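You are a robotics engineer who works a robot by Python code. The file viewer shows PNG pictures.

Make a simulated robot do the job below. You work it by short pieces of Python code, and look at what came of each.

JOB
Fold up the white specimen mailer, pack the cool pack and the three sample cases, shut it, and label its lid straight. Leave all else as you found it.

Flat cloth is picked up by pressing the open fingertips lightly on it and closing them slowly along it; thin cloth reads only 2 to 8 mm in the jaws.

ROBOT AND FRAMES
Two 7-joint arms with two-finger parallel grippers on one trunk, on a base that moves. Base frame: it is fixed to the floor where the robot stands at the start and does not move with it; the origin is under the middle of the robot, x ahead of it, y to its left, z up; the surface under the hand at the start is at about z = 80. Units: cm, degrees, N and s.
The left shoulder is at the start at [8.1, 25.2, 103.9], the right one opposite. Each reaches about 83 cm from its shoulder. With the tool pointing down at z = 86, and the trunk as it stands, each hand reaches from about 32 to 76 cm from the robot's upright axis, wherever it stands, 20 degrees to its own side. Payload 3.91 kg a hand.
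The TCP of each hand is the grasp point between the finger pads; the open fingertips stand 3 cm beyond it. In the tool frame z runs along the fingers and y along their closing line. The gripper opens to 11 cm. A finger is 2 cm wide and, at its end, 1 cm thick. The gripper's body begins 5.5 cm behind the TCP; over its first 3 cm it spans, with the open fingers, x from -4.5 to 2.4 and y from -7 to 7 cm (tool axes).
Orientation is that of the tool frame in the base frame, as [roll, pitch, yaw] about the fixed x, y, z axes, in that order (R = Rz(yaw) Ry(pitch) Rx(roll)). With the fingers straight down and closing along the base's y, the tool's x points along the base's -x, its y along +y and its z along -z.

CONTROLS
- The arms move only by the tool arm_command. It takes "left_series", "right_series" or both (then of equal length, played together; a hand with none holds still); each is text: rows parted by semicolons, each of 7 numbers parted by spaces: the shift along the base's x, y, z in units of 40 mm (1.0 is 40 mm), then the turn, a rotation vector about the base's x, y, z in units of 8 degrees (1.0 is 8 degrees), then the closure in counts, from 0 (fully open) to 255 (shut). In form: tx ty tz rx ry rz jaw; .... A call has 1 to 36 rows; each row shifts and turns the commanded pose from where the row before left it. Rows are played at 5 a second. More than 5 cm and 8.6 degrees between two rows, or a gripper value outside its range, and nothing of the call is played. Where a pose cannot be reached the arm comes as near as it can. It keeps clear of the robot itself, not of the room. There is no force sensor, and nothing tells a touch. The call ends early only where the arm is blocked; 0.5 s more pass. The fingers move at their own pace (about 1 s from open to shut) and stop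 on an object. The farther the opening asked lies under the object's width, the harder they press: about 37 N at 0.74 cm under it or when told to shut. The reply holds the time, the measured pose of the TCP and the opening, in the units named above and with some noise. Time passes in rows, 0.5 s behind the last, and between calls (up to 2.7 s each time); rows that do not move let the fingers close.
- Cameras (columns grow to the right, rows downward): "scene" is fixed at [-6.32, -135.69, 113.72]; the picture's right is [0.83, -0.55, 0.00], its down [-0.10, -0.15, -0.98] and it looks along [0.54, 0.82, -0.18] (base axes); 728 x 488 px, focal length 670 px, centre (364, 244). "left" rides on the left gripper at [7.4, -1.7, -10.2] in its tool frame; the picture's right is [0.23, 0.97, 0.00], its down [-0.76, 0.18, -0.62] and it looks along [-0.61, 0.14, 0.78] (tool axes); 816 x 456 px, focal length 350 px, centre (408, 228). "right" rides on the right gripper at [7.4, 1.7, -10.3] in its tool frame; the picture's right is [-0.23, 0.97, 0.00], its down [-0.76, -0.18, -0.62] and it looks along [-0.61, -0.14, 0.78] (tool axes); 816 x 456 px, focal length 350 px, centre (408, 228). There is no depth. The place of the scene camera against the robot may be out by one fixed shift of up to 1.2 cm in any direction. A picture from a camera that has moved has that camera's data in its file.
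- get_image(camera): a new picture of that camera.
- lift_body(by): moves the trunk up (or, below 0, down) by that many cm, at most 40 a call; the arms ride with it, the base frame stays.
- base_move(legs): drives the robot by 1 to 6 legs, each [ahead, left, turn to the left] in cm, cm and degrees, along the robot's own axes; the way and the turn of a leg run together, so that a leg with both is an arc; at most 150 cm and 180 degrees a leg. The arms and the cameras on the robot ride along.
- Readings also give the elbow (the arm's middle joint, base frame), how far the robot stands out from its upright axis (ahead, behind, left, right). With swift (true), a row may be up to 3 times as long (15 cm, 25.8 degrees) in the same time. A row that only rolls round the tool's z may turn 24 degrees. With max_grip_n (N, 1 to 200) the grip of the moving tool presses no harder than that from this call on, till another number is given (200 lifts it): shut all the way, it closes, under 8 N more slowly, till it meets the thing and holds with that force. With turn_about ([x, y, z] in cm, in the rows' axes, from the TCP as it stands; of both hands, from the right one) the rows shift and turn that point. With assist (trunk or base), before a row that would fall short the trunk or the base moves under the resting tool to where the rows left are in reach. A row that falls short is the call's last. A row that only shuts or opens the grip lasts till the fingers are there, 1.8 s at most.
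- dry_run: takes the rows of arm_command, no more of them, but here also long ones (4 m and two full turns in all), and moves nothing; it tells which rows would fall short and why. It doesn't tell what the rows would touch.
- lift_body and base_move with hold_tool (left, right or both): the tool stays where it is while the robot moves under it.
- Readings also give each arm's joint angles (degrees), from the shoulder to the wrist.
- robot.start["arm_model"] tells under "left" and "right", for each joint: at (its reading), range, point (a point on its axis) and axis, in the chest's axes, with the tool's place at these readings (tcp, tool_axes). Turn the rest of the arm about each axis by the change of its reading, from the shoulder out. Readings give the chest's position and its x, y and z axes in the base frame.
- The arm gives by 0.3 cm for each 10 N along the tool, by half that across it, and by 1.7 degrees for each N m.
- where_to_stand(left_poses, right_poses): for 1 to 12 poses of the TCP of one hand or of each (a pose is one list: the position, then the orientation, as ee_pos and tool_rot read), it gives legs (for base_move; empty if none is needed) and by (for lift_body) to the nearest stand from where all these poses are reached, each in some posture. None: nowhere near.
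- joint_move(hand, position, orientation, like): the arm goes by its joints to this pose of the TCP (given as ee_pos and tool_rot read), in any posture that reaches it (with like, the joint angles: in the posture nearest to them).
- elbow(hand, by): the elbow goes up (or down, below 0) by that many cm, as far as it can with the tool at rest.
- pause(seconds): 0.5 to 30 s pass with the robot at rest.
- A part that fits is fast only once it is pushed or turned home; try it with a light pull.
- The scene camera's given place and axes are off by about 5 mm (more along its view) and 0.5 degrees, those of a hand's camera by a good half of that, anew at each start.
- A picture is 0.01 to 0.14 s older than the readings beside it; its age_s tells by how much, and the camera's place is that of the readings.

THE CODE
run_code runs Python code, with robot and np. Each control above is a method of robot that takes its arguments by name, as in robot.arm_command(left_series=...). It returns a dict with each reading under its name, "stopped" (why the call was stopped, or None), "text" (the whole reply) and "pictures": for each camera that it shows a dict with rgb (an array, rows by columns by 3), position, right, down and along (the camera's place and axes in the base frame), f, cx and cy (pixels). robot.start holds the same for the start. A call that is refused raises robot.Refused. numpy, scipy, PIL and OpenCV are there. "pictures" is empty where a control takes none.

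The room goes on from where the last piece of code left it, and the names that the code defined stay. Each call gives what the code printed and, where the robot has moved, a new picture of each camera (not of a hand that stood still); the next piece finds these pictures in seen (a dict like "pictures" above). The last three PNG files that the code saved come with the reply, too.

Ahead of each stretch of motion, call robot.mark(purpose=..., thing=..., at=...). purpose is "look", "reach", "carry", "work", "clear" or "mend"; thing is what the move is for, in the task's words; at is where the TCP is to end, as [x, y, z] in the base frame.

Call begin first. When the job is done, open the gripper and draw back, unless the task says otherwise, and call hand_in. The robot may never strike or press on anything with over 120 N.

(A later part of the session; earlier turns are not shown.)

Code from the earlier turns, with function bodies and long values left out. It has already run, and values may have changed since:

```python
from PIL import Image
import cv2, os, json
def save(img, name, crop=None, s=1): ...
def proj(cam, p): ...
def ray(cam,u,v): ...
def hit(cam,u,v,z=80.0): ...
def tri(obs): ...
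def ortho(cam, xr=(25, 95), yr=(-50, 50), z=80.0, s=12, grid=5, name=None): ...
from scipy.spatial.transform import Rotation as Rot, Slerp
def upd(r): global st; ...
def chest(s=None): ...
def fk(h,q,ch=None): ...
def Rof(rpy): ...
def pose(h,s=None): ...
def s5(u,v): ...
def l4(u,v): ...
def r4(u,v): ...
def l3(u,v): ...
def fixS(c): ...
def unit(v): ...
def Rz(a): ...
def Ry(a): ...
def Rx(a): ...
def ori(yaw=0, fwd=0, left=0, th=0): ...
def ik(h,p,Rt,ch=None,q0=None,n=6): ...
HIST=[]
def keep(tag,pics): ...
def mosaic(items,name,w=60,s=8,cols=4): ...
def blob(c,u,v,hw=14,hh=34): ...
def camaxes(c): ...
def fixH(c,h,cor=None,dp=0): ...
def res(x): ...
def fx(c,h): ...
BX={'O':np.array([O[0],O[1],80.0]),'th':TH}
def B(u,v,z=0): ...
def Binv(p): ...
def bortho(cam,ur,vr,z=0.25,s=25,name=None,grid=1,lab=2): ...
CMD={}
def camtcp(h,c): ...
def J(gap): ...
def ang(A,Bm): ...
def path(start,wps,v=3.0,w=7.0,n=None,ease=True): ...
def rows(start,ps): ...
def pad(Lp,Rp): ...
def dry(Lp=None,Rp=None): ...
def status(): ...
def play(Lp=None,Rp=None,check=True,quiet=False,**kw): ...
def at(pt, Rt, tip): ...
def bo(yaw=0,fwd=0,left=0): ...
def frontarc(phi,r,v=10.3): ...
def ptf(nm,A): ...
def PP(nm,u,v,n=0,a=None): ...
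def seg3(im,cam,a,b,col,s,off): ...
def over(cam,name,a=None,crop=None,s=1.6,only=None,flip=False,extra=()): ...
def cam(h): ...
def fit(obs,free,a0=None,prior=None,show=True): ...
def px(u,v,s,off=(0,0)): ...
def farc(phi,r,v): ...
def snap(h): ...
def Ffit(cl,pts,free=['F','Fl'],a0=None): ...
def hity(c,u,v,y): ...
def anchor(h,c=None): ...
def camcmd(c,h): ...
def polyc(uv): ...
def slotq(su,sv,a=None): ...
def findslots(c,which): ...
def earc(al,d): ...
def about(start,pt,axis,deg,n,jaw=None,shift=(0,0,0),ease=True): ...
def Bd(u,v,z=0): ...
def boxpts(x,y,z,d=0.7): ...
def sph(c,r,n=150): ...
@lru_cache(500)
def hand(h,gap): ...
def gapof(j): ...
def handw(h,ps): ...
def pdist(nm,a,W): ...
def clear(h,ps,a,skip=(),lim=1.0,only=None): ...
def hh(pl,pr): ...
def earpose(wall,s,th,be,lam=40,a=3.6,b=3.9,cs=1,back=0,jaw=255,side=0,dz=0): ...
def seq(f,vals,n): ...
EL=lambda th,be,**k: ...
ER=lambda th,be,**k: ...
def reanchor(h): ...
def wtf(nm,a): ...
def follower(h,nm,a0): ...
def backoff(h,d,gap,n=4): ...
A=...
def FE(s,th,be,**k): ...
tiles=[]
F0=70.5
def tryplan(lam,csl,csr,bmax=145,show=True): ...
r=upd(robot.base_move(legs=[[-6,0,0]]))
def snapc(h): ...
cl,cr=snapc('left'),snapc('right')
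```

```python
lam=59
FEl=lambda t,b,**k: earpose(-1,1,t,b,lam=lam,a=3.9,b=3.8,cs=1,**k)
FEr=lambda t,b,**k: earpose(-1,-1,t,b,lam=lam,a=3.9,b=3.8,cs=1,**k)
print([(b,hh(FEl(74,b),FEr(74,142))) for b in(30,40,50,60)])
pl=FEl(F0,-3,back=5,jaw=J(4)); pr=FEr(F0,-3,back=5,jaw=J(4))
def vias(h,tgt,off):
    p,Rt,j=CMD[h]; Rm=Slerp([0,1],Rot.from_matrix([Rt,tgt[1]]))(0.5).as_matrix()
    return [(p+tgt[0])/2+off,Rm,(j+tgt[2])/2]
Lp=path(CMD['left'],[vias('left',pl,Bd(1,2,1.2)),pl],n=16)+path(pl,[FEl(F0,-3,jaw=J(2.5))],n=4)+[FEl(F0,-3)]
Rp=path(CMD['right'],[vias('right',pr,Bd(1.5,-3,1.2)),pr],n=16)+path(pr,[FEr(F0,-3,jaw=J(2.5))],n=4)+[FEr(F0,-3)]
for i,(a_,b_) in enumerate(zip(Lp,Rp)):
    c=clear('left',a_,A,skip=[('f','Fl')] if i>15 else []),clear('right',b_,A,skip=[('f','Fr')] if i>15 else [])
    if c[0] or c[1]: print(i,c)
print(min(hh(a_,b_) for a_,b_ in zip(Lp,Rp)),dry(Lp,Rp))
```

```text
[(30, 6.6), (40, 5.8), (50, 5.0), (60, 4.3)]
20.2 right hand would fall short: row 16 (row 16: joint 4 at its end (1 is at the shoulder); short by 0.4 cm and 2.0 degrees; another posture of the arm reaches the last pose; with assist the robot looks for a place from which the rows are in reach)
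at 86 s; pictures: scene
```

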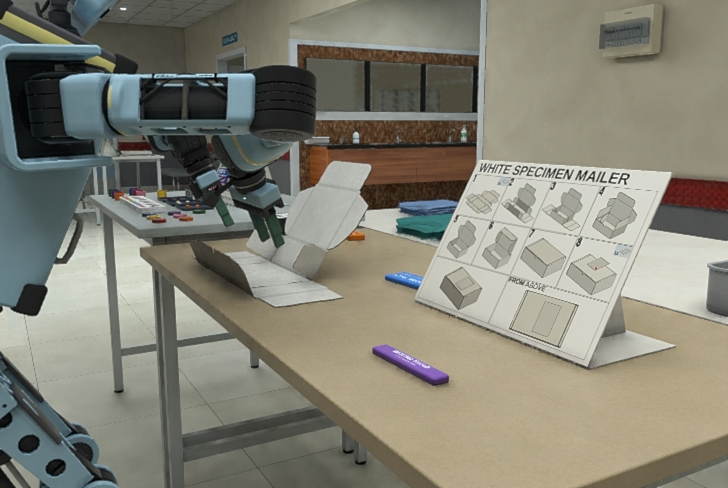

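```python
lam=54
print([(b,hh(FEl(74,b),FEr(74,142))) for b in(40,50,60)])
pl=FEl(F0,-3,back=5,jaw=J(4)); pr=FEr(F0,-3,back=5,jaw=J(4))
Lp=path(CMD['left'],[vias('left',pl,Bd(1,2,1.2)),pl],n=16)+path(pl,[FEl(F0,-3,jaw=J(2.5))],n=4)+[FEl(F0,-3)]
Rp=path(CMD['right'],[vias('right',pr,Bd(1.5,-3,1.2)),pr],n=16)+path(pr,[FEr(F0,-3,jaw=J(2.5))],n=4)+[FEr(F0,-3)]
robot.mark(purpose='reach',thing='white specimen mailer: front ears',at=Lp[-1][0].round(1).tolist())
play(Lp,Rp)
over(snap('left'),'a.png'); over(snap('right'),'b.png')
```

```text
[(40, 5.6), (50, 4.6), (60, 3.6)]
left box [-9.86 17.3   5.95] err [ 0.1  -0.06  0.1 ] rot [ 0.2 -0.1 -0. ] gap 0.21 q [112.5, 65.5, -120.5, 129.7, -117.1, 25.2, -24.8] elb [30.77, 54.26, 113.83]
right box [-10.03 -17.46   5.78] err [-0.08 -0.1  -0.07] rot [ 0.1  0.1 -0.2] gap 0.22 q [87.4, 67.7, -96.0, 136.7, 44.4, -37.5, 172.5] elb [27.67, -55.04, 108.27]
t 90.9 chest [12.66, -0.08, 116.71]
at 91 s; pictures: scene, right, left, a.png, b.png
```

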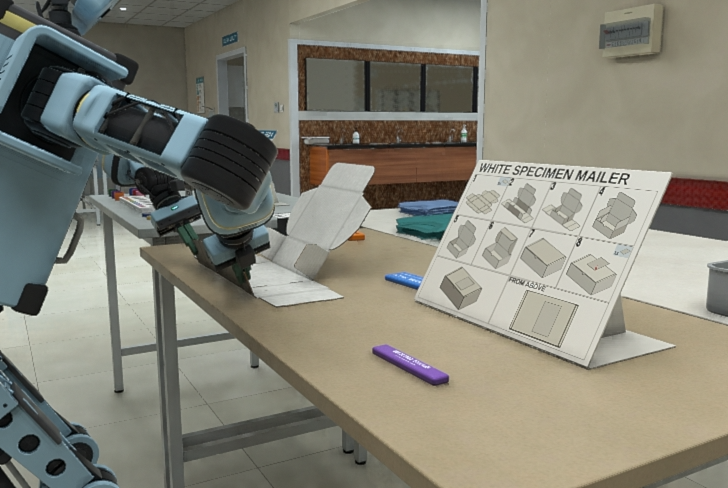

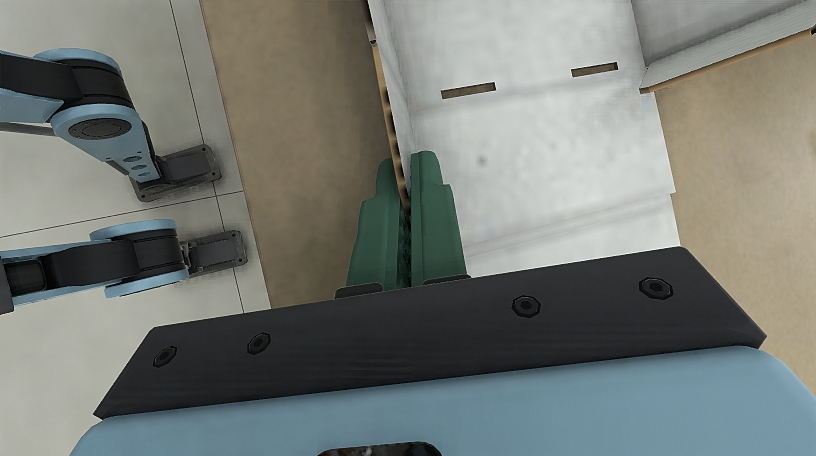

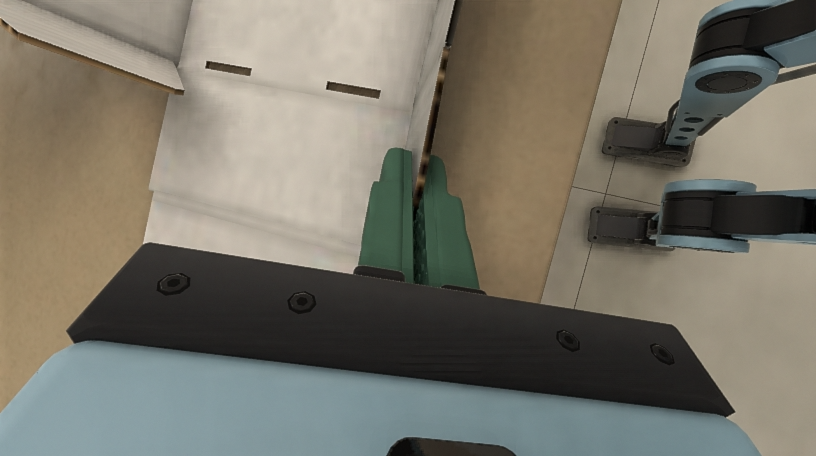

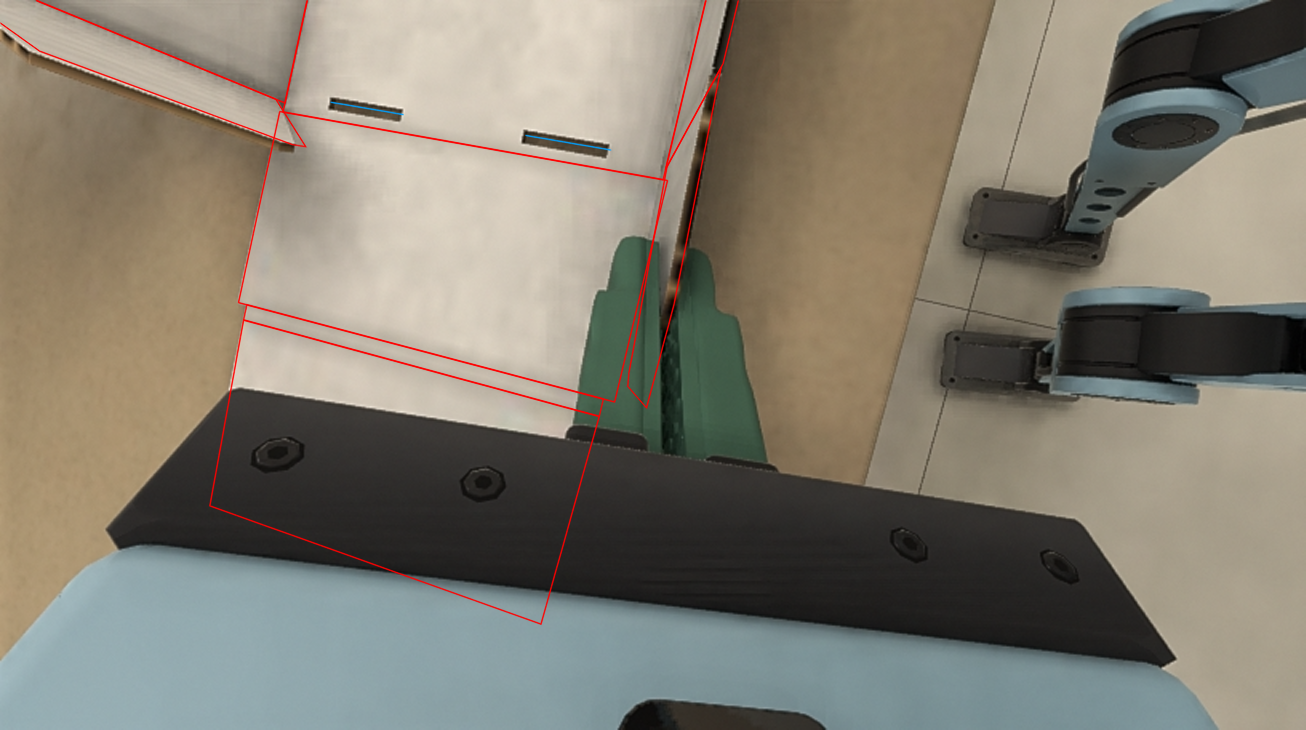

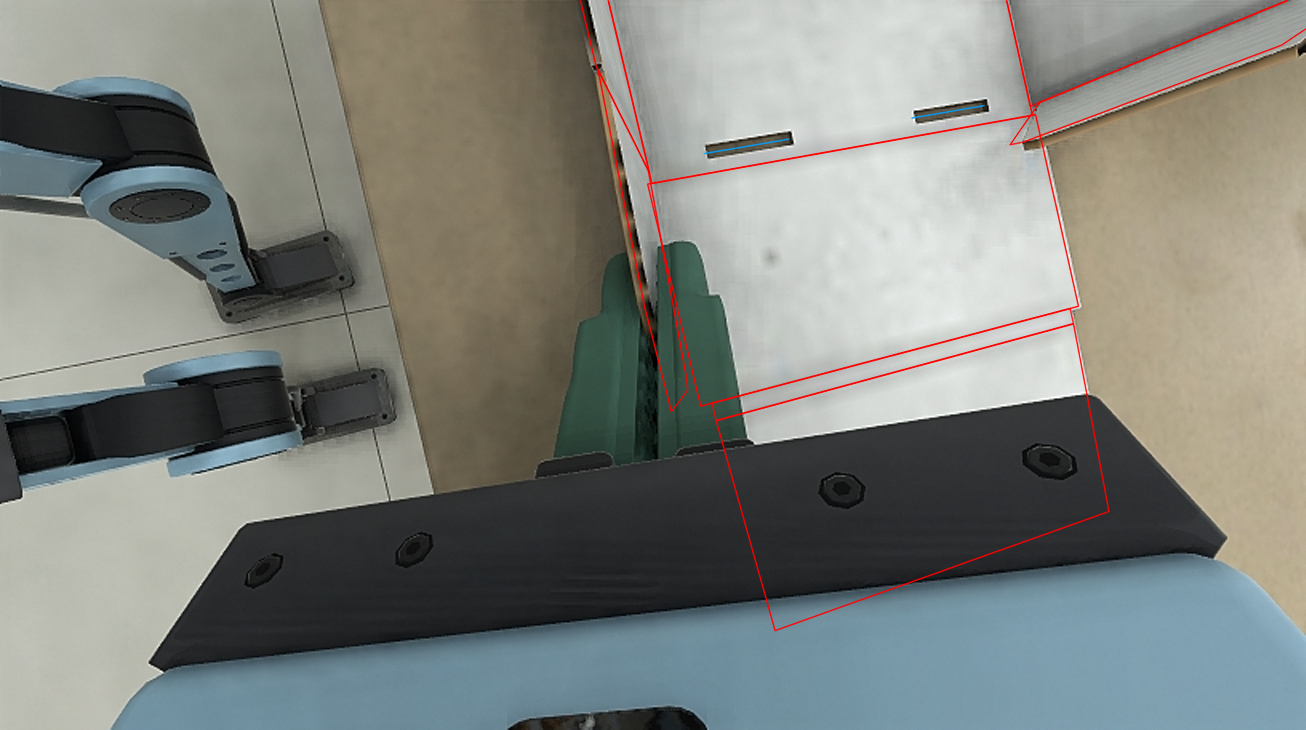

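```python
keep('fpinch',seen)
def two(v,n): return seq(lambda t,a,b:FEl(t,a),v,n),seq(lambda t,a,b:FEr(t,b),v,n)
L1,R1=two([(F0,-3,-3),(73,142,50)],21); L2_,R2_=two([(73,142,50),(73,95,85),(73,55,142)],16); L3_,R3_=two([(73,55,142),(72,58,100),(71,72,72)],11)
Lp=L1+[L1[-1]]*2+L2_+[L2_[-1]]*2+L3_; Rp=R1+[R1[-1]]*2+R2_+[R2_[-1]]*2+R3_
print(min(hh(a_,b_) for a_,b_ in zip(Lp,Rp)))
robot.mark(purpose='work',thing='white specimen mailer: crease the front ears',at=L1[-1][0].round(1).tolist())
play(Lp,Rp)
robot.mark(purpose='clear',thing='white specimen mailer: front ears',at=CMD['left'][0].round(1).tolist())
play(backoff('left',5.5,4),backoff('right',5.5,4))
A.update(F=70,Fl=73,Fr=73,B=55.5)
over(snap('right'),'b.png'); over(snap('left'),'a.png'); over(snap('scene'),'c.png',crop=(140,100,430,320),s=4.5)
```

```text
4.1
left box [-4.48 13.4   7.79] err [ 0.05 -0.06  0.07] rot [ 0.1 -0.2  0.1] gap 0.22 q [120.4, 33.8, -115.1, 100.4, -68.9, 67.0, -110.1] elb [43.98, 41.44, 117.74]
right box [ -4.37 -13.56   7.6 ] err [ 0.16 -0.12 -0.12] rot [0.1 0.1 0.1] gap 0.21 q [106.6, 38.7, -97.2, 105.2, 99.4, -75.3, 83.7] elb [41.99, -43.64, 111.61]
t 102.4 chest [12.73, 0.02, 116.59]
left box [-3.2  14.36 12.98] err [-0.13 -0.08  0.06] rot [ 0.1 -0.2  0.1] gap 4.01 q [124.9, 35.2, -112.7, 99.3, -64.5, 72.7, -112.1] elb [43.1, 42.04, 120.26]
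right box [ -2.98 -14.54  12.91] err [ 0.09 -0.09 -0.01] rot [ 0.1  0.1 -0.2] gap 4.03 q [110.6, 40.2, -93.6, 104.6, 104.3, -80.9, 82.4] elb [41.6, -44.49, 113.87]
t 104.3 chest [12.58, -0.05, 116.7]
at 104 s; pictures: scene, right, left, b.png, a.png, c.png
```

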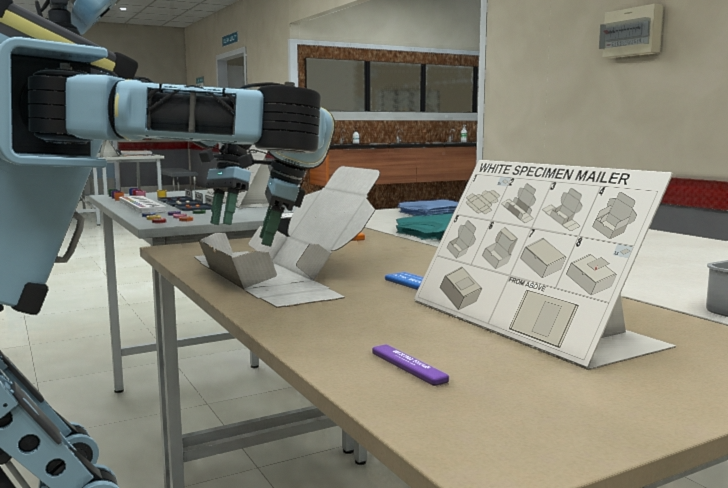

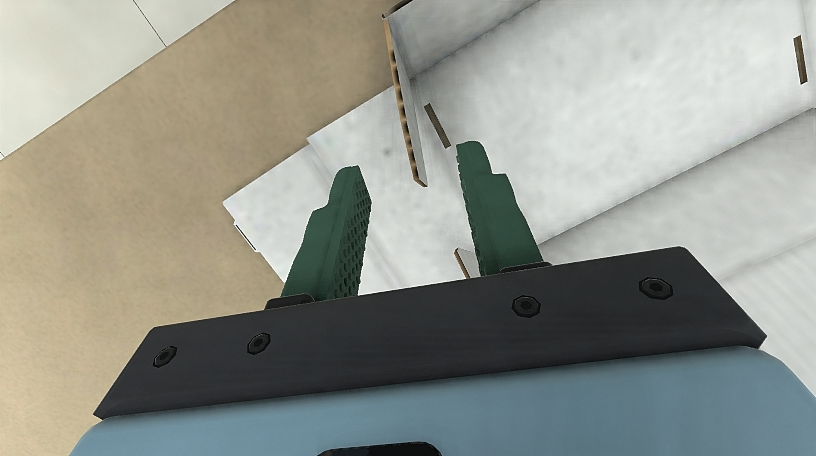

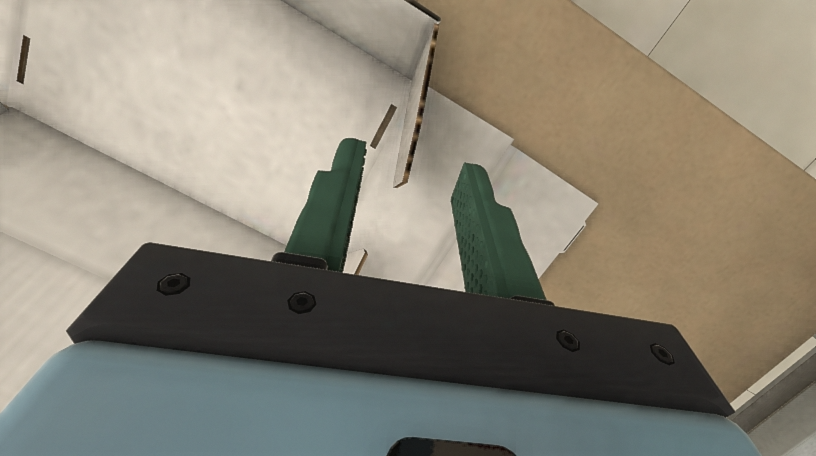

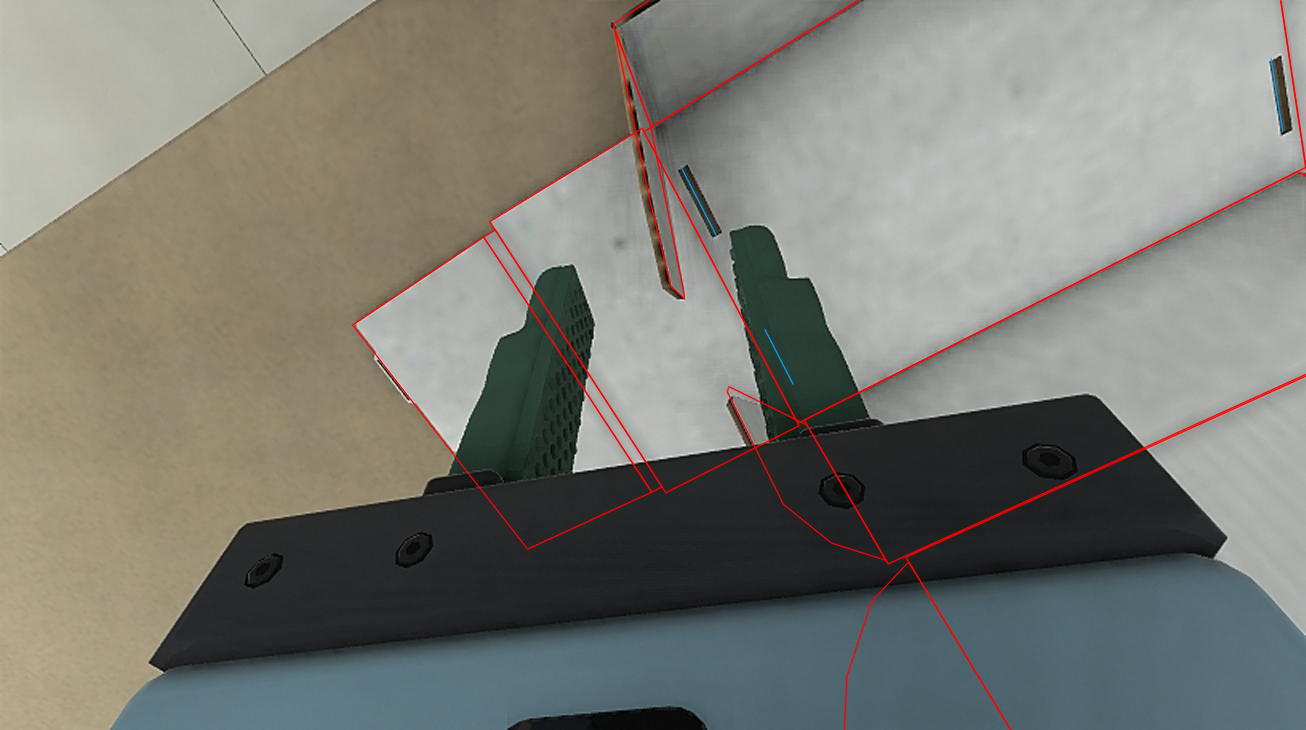

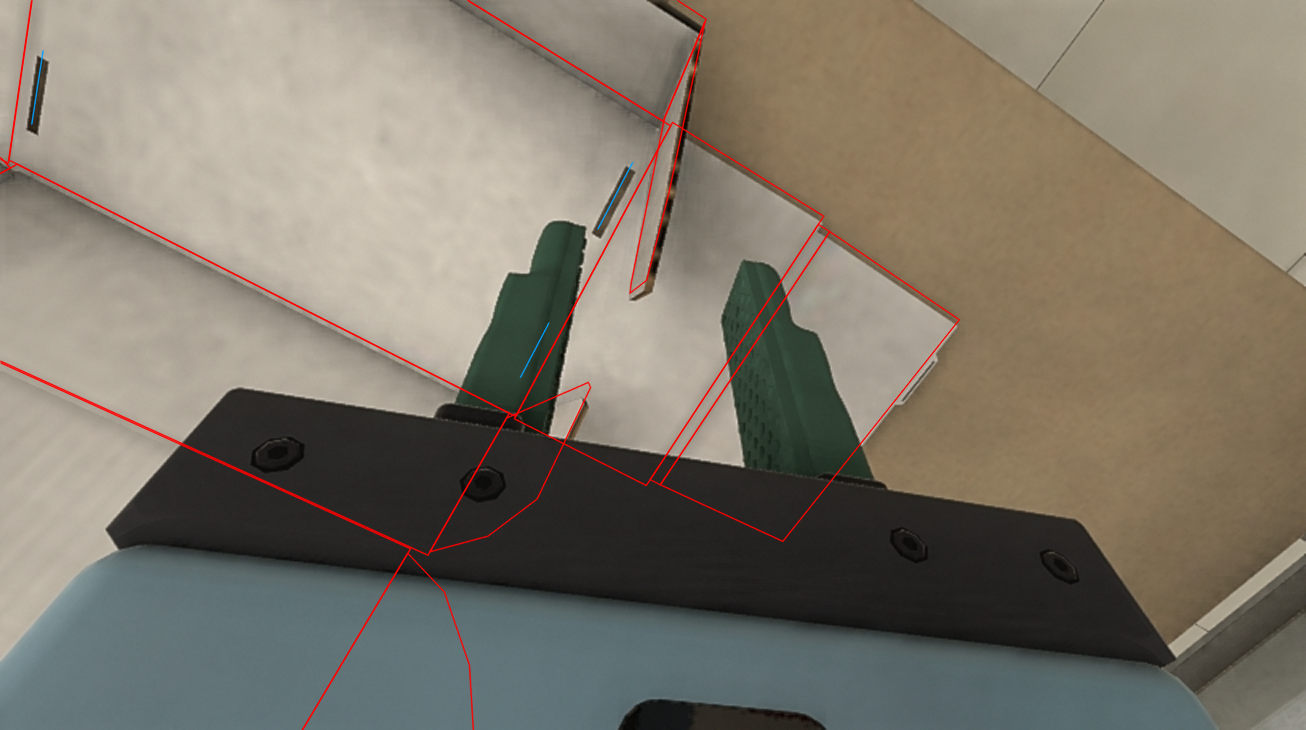

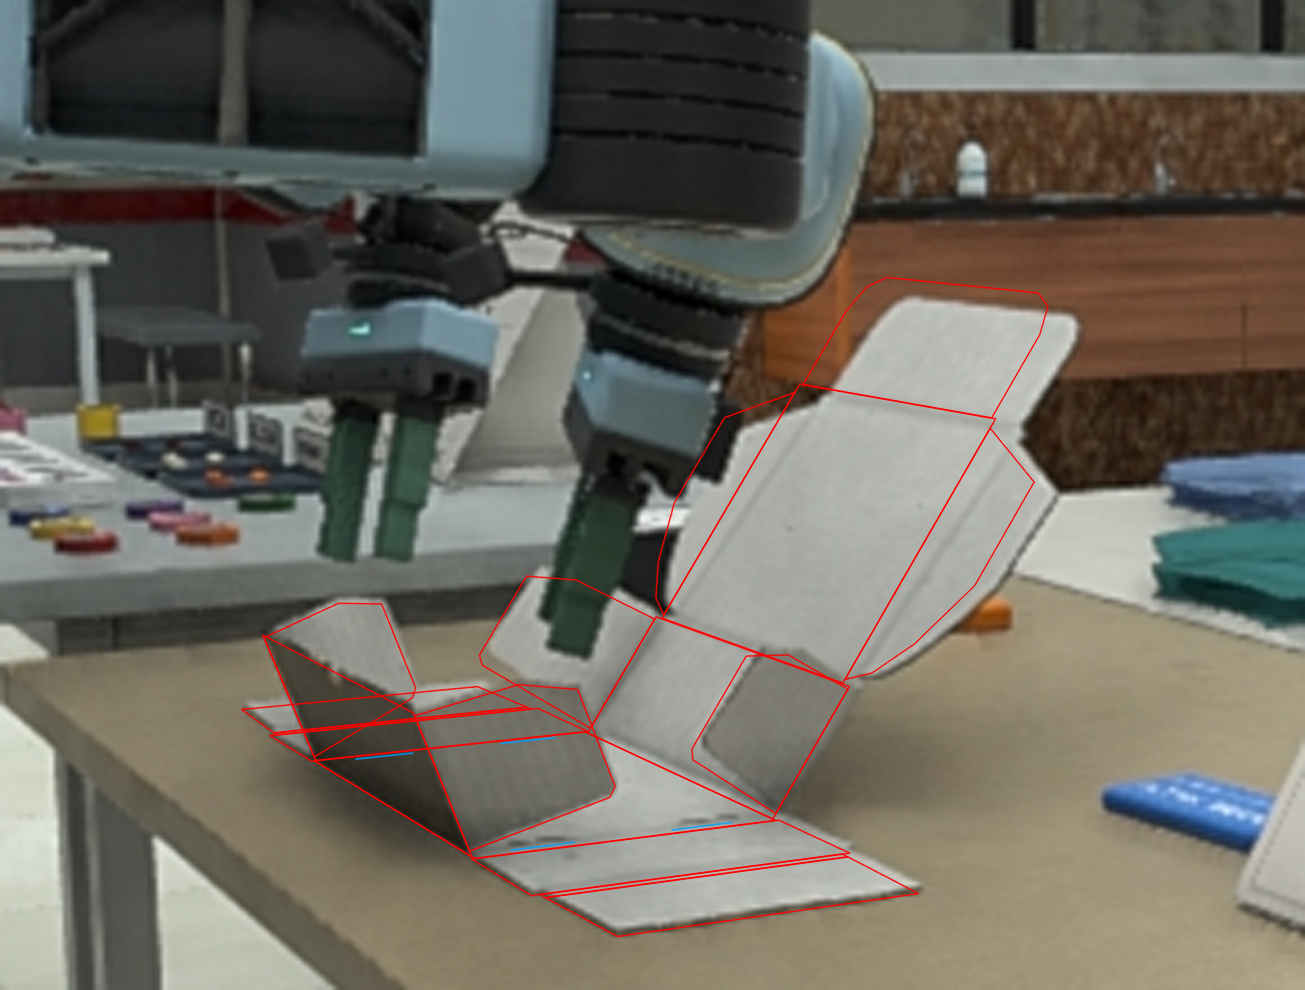

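```python
keep('fears',seen)
cl,cr,cs=camcmd(seen['left'],'left'),camcmd(seen['right'],'right'),cam('scene'); so=(140,100)
obs=findslots(cl,[(1,-1),(-1,1)])+findslots(cr,[(1,1),(-1,-1)])+[(cl,'Il',(-7.05,27.5),px(958,324,1.6)),(cr,'Ir',(-7.05,-27.5),px(355,325,1.6)),
(cs,'T',(36.6,-9.8),px(1076,319,4.5,so)),(cs,'Wr',(27.3,-17.45),px(1058,495,4.5,so)),(cs,'lid',(30.15,-10.95),px(1022,430,4.5,so))]
A=fit(obs,['x','y','th','B'])
def sidepad(s,al,r,lean,u=0,g=10.85,jaw=0,dz=-0.05):
    Rt=bo(0,0,-s*lean); a=np.radians(al)
    return [at(B(u,s*(12.05+r*np.cos(a)),dz+r*np.sin(a)),Rt,[0,s*g/2,3]),Rt,jaw]
def padat(s,v,z,lean,g=10.85,jaw=0,u=0):
    Rt=bo(0,0,-s*lean); return [at(B(u,s*v,z),Rt,[0,s*g/2,3]),Rt,jaw]
PL={}
for h,s_ in(('left',1),('right',-1)):
    ps=path(CMD[h],[padat(s_,27.5,9.5,2.5,jaw=40),padat(s_,28.4,2.5,2.5),padat(s_,28.05,-0.12,2.5)],n=11)
    ps+=path(ps[-1],[padat(s_,27.23,-0.12,2.5)],n=3); ps+=[ps[-1]]
    ps+=path(ps[-1],[sidepad(s_,al,15.45-d,le) for al,d,le in[(2,0.3,2.5),(6,0.35,3),(12,0.38,4),(20,0.4,6)]],n=9)
    PL[h]=ps
    for i,p_ in enumerate(ps):
        c=clear(h,p_,A,only=['Fl','Fr','Bl','Br','F','B','lid','Wl','Wr'],skip=[('f','table')],lim=0.6)
        if c: print(h,i,c)
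print(dry(PL['left'],PL['right']))
```

```text
(1, -1) shift [1.  3.4] area 360 326
(-1, 1) shift [0.2 3.1] area 325 296
(1, 1) shift [2.3 0.3] area 364 326
(-1, -1) shift [ 0.3 -0.4] area 334 294
{'x': 56.72, 'y': 0.04, 'th': -4.07, 'B': 51.81} res [ 0.1 -1.1  0.2 -0.7 -0.6  0.8  1.7  1.1  0.2  0.   0.7 -0.2 -0.4  1.8
 -1.1  0.2 -1.2  0.9]
every row is in reach
at 104 s; pictures: scene
```

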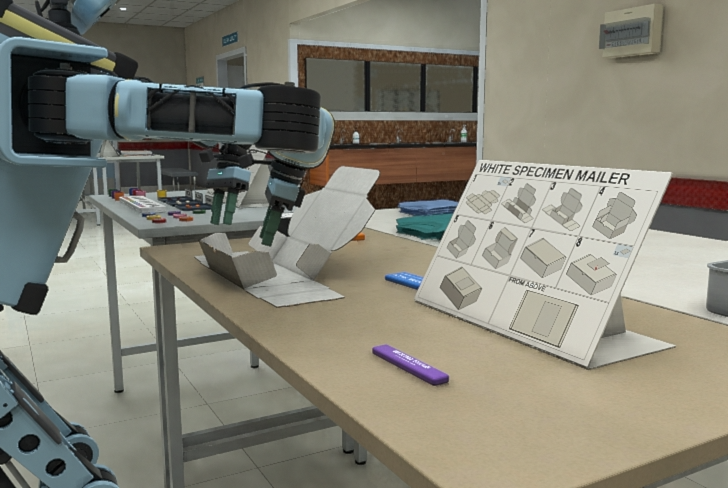

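```python
for h,s_ in(('left',1),('right',-1)):
    ps=path(CMD[h],[padat(s_,27.5,9.5,2.5,jaw=40),padat(s_,28.4,2.5,2.5),padat(s_,28.05,-0.2,2.5)],n=11)
    ps+=path(ps[-1],[padat(s_,27.2,-0.2,2.5)],n=3); ps+=[ps[-1]]
    ps+=path(ps[-1],[sidepad(s_,al,15.45-d,le) for al,d,le in[(2,0.32,2.5),(6,0.36,3),(12,0.4,4),(20,0.42,6)]],n=9)
    PL[h]=ps
robot.mark(purpose='work',thing='white specimen mailer: lift both side walls',at=PL['left'][-1][0].round(1).tolist())
play(PL['left'],PL['right'])
A.update(Ol=20,Or=20)
over(snap('scene'),'c.png',crop=(140,100,430,320),s=4.5)
```

```text
left box [ 0.1  21.22  8.56] err [ 0.11  0.12 -0.08] rot [-0.2  0.   0.1] gap 10.93 q [123.8, 43.2, -116.5, 103.0, -83.9, 63.9, -127.5] elb [40.83, 45.98, 118.44]
right box [  0.15 -21.05   8.58] err [ 0.16  0.03 -0.06] rot [ 0.1 -0.  -0.1] gap 10.89 q [109.7, 48.5, -98.0, 109.9, 85.3, -74.7, 65.7] elb [38.45, -47.93, 112.98]
t 109.5 chest [12.82, 0.0, 116.53]
at 110 s; pictures: scene, right, left, c.png
```

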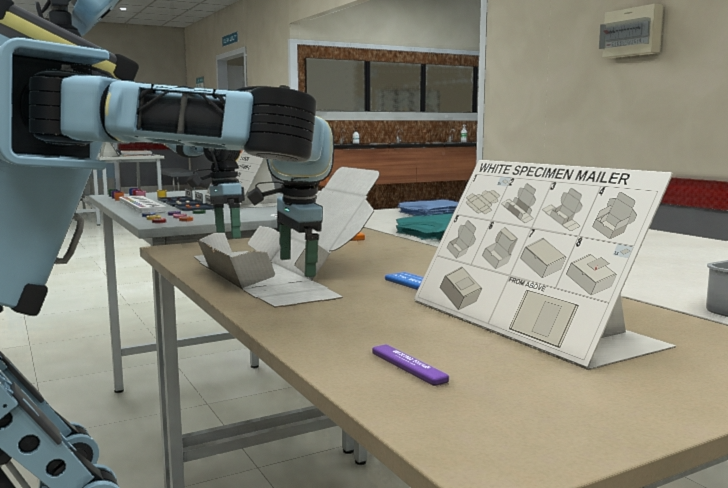

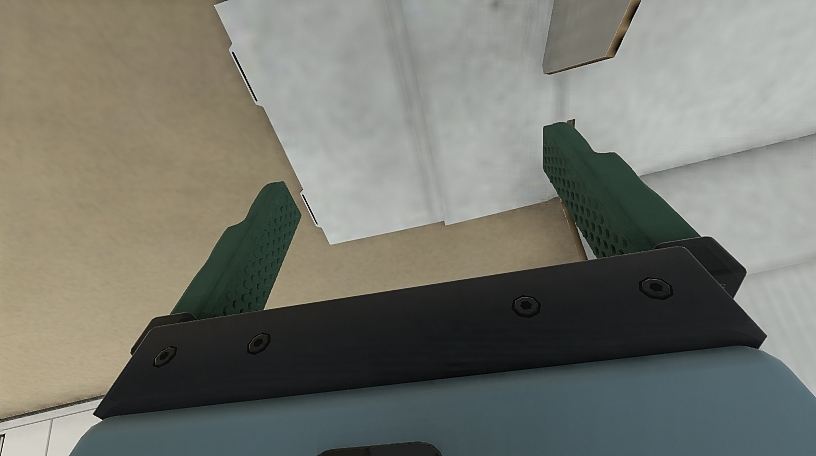

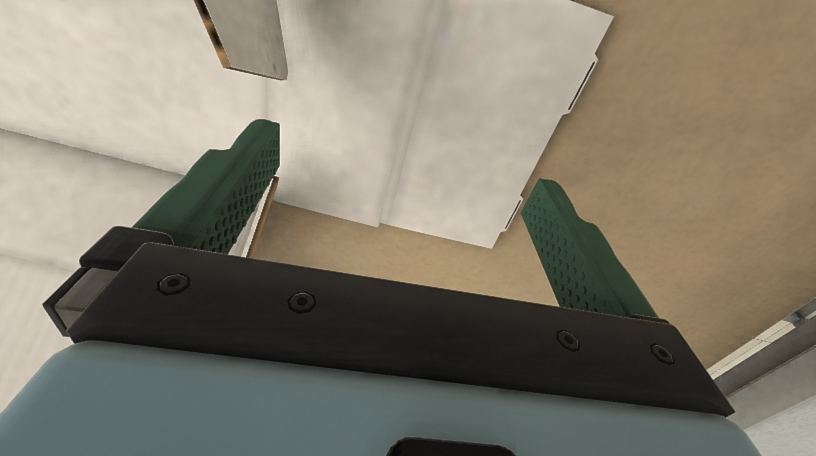

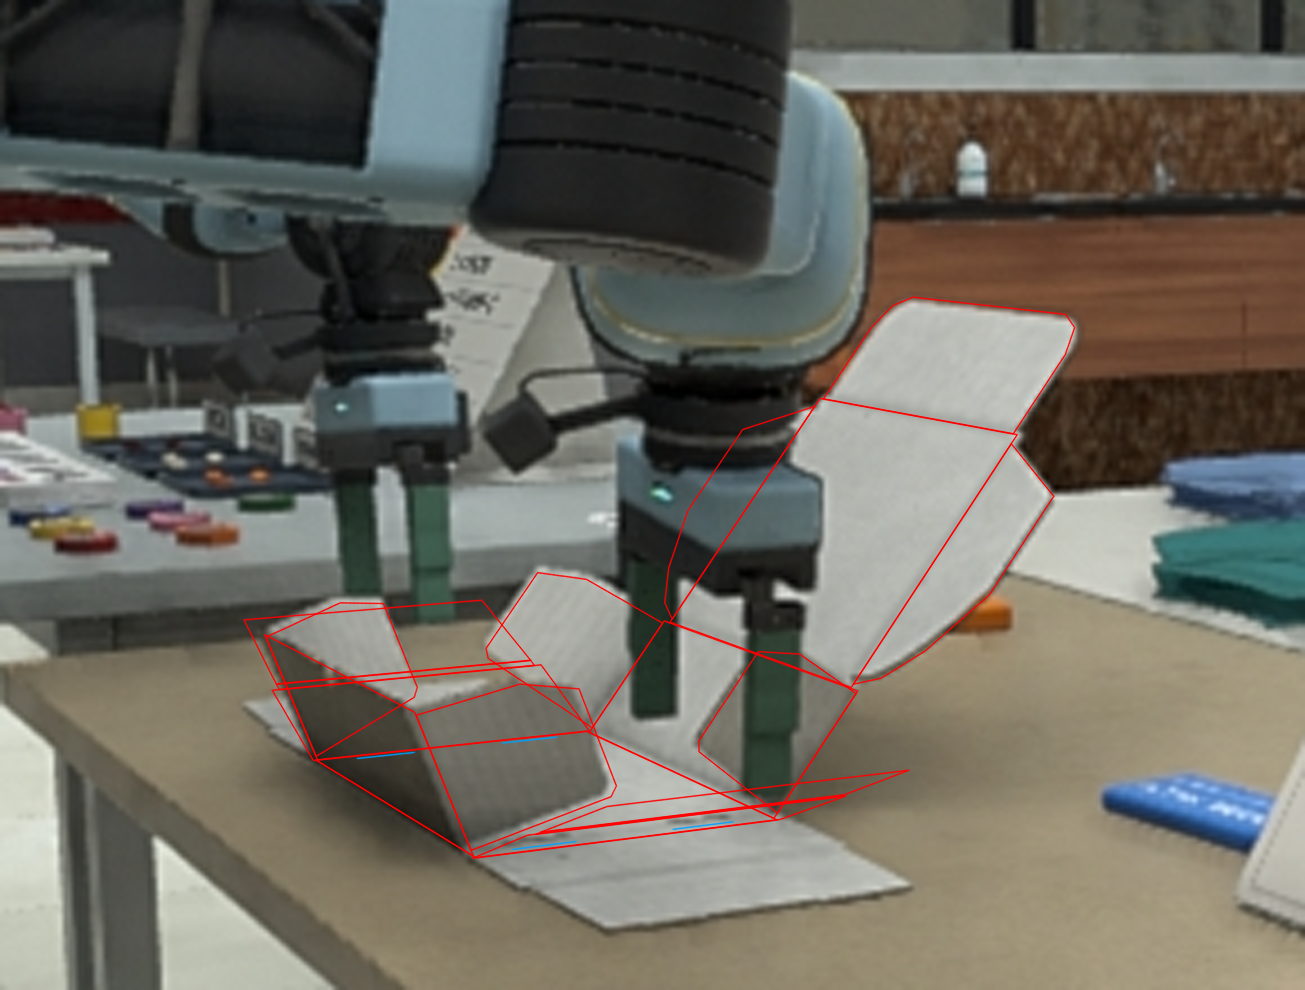

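```python
keep('sidefail',seen)
A.update(Ol=0,Or=0); O_prev=BX['O'].copy(); th_prev=BX['th']
cl,cr=camcmd(seen['left'],'left'),camcmd(seen['right'],'right')
mosaic([(cl,614,17),(cl,492,247),(cl,379,226),(cl,572,113),(cr,214,4),(cr,330,243),(cr,445,224),(cr,257,104)],'a.png',w=40,s=8)
ol=[(cl,'Il',(-7.05,27.5),(614,16.5)),(cl,'Il',(7.05,27.5),(492,247)),(cl,'Ol',(7.75,19.55),(379,226.5))]
orr=[(cr,'Ir',(-7.05,-27.5),(214,4)),(cr,'Ir',(7.05,-27.5),(330,243.5)),(cr,'Or',(7.75,-19.55),(445,224.5))]
for o in(ol,orr,ol+orr):
    BX['O']=O_prev.copy(); BX['th']=th_prev; a=fit(o,['x','y','th','dz']); print(Rz(th_prev).T@(BX['O']-O_prev))
over(cl,'b.png',a); over(cr,'c.png',a)
```

```text
{'x': 56.6, 'y': 0.36, 'th': -4.52, 'dz': -0.04} res [-0.1  0.1  0.6  0.  -0.5 -0.2]
[-0.14115046  0.31888659  0.        ]
{'x': 56.49, 'y': 0.22, 'th': -4.43, 'dz': 0.03} res [ 0.1  0.1 -0.7  0.2  0.5 -0.4]
[-0.24113339  0.1637985   0.        ]
{'x': 56.54, 'y': 0.27, 'th': -4.56, 'dz': 0.08} res [-0.5 -0.9 -0.4  0.5 -2.1  0.1  1.2 -0.7 -0.1  0.4  1.3 -0. ]
[-0.19455436  0.22646193  0.        ]
at 110 s; pictures: a.png, b.png, c.png
```

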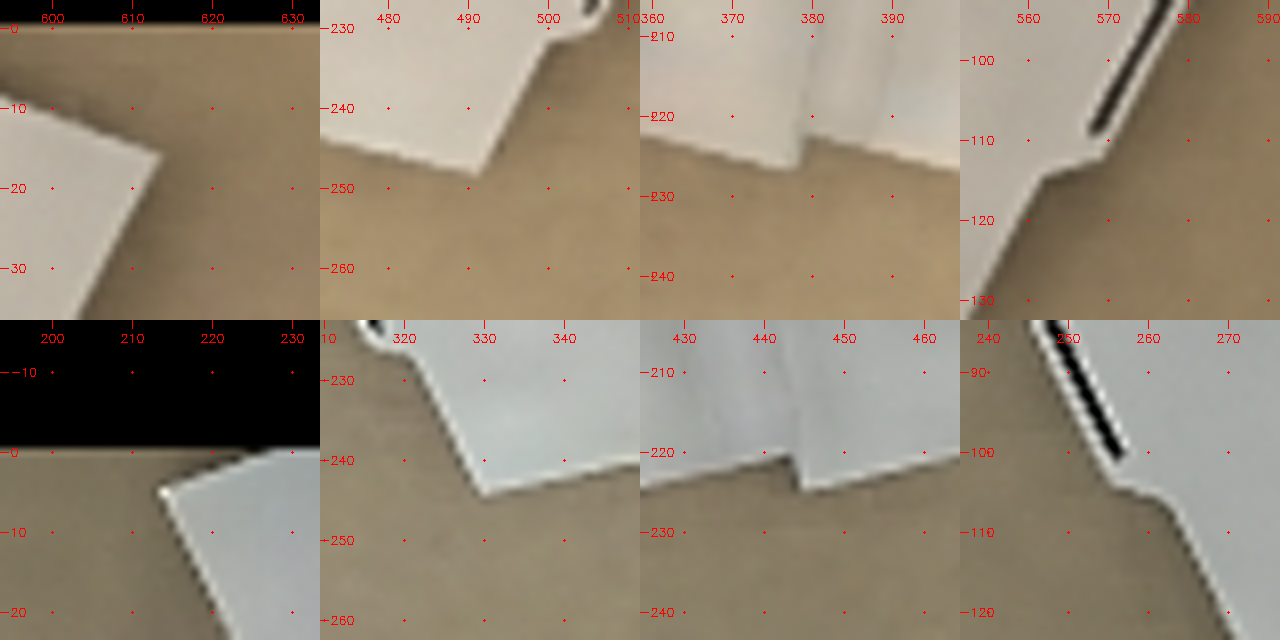

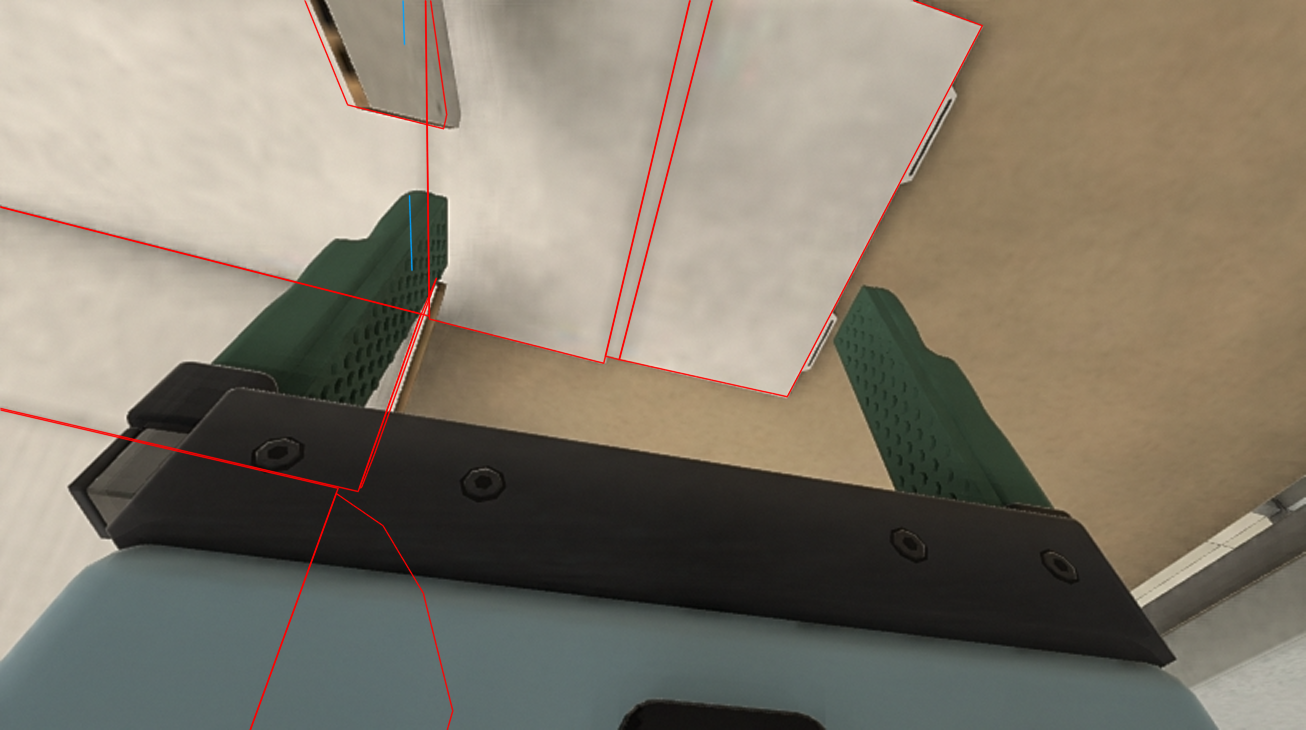

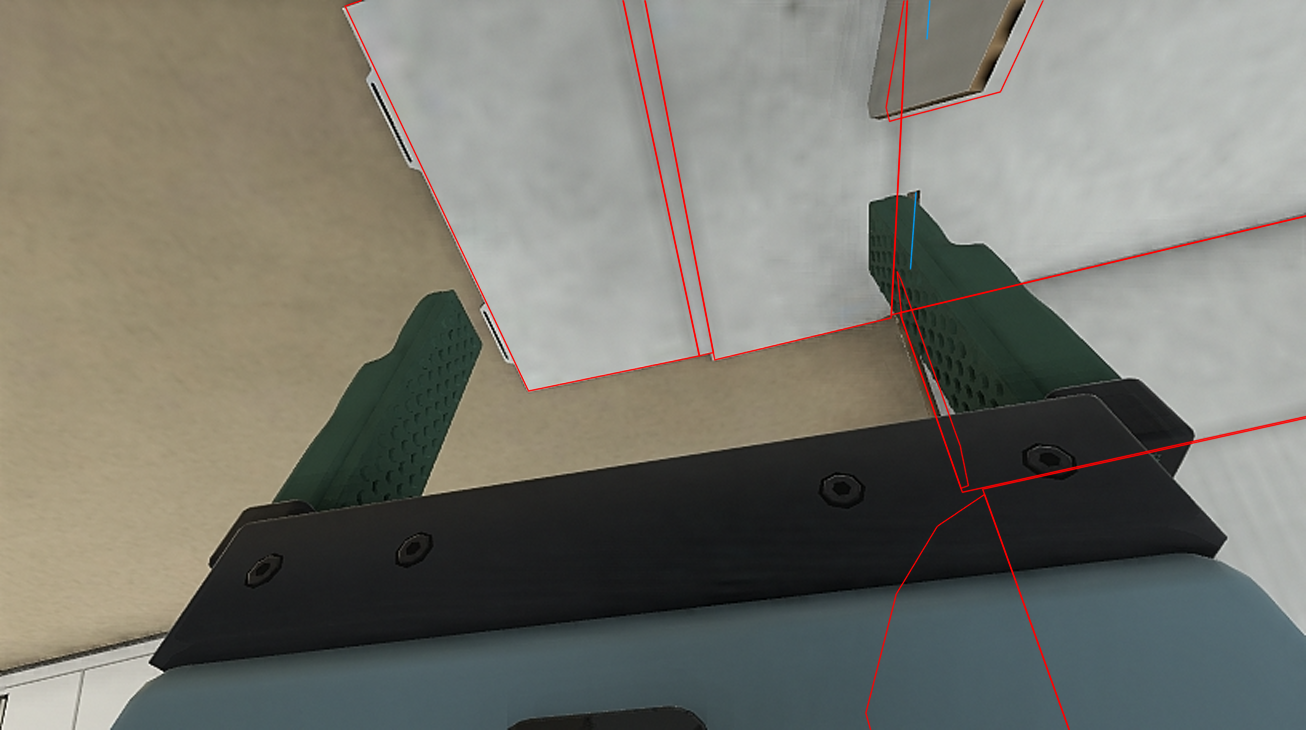

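```python
BX['O']=np.array([56.6,0.34,80.0]); BX['th']=-4.5; A.update(Fl=71,Fr=70,F=69.5)
RH=bo(0,0,10)
Rp=path(CMD['right'],[(at(B(0,-19,10.5),bo(0,0,6),[0,0,3]),bo(0,0,6),130),(at(B(0,-12,11),bo(0,0,8),[0,0,3]),bo(0,0,8),255),(at(B(0,-5.2,7.5),RH,[0,0,3]),RH,255),(at(B(0,-4.5,2),RH,[0,0,3]),RH,255)],v=2.6)
Rp+=path(Rp[-1],[(at(B(0,-4.5,-0.65),RH,[0,0,3]),RH,255)],n=3)
for i,p_ in enumerate(Rp):
    c=clear('right',p_,A,only=['Fl','Fr','Bl','Br','F','B','lid','Wl','Wr'],skip=[('f','table')],lim=0.8)
    if c: print(i,c)
g=10.93
Lp=path(CMD['left'],[padat(1,28.3,3,2.5,g),padat(1,28.1,-0.22,2.5,g)],n=len(Rp)-1); Lp+=[Lp[-1]]
Lp+=path(Lp[-1],[padat(1,27.1,-0.22,2.5,g)],n=3); Lp+=[Lp[-1]]
Lp+=path(Lp[-1],[sidepad(1,al,15.45-d,le,g=g,dz=-0.1) for al,d,le in[(2,0.42,2.5),(5,0.45,2.5),(9,0.48,3)]],n=6)
print(len(Rp),len(Lp),hh(sidepad(1,88,13,25),Rp[-1]))
```

```text
14 24 3.8
at 110 s; pictures: none, as the robot has not moved
```

```python
robot.mark(purpose='mend',thing='white specimen mailer: hold the base and lift the left side wall',at=Lp[-1][0].round(1).tolist())
play(Lp[:18],Rp)
save(snap('left'),'a.png',(400,100,700,300),4)
play(Lp[18:])
A.update(Ol=9)
over(snap('left'),'b.png'); over(snap('right'),'c.png')
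```

```text
left box [ 0.11 22.11  3.21] err [0.13 0.33 0.19] rot [ 1.  -0.3  0.2] gap 11.0 q [119.7, 40.1, -120.6, 99.6, -90.0, 61.0, -125.8] elb [41.8, 44.87, 116.58]
right box [-0.04 -4.99  3.17] err [-0.04  0.04  0.87] rot [-0.1  0.1 -0.1] gap 0.0 q [104.1, 23.6, -99.6, 96.5, 80.4, -67.8, 78.7] elb [45.61, -36.19, 109.35]
t 113.3 chest [12.52, -0.01, 116.33]
left box [-0.05 21.93  5.72] err [-0.02  0.4   0.2 ] rot [ 0.7 -0.4  0.3] gap 10.99 q [121.7, 41.1, -119.7, 101.1, -88.0, 62.5, -126.2] elb [41.3, 45.11, 117.83]
right box [-0.04 -4.99  3.17] err [-0.04  0.04  0.87] rot [-0.2  0.1 -0.1] gap 0.0 q [103.7, 23.5, -99.9, 96.1, 80.3, -67.5, 78.5] elb [45.27, -35.9, 109.45]
t 115.0 chest [12.47, -0.05, 116.83]
at 115 s; pictures: scene, right, left, a.png, b.png, c.png
```

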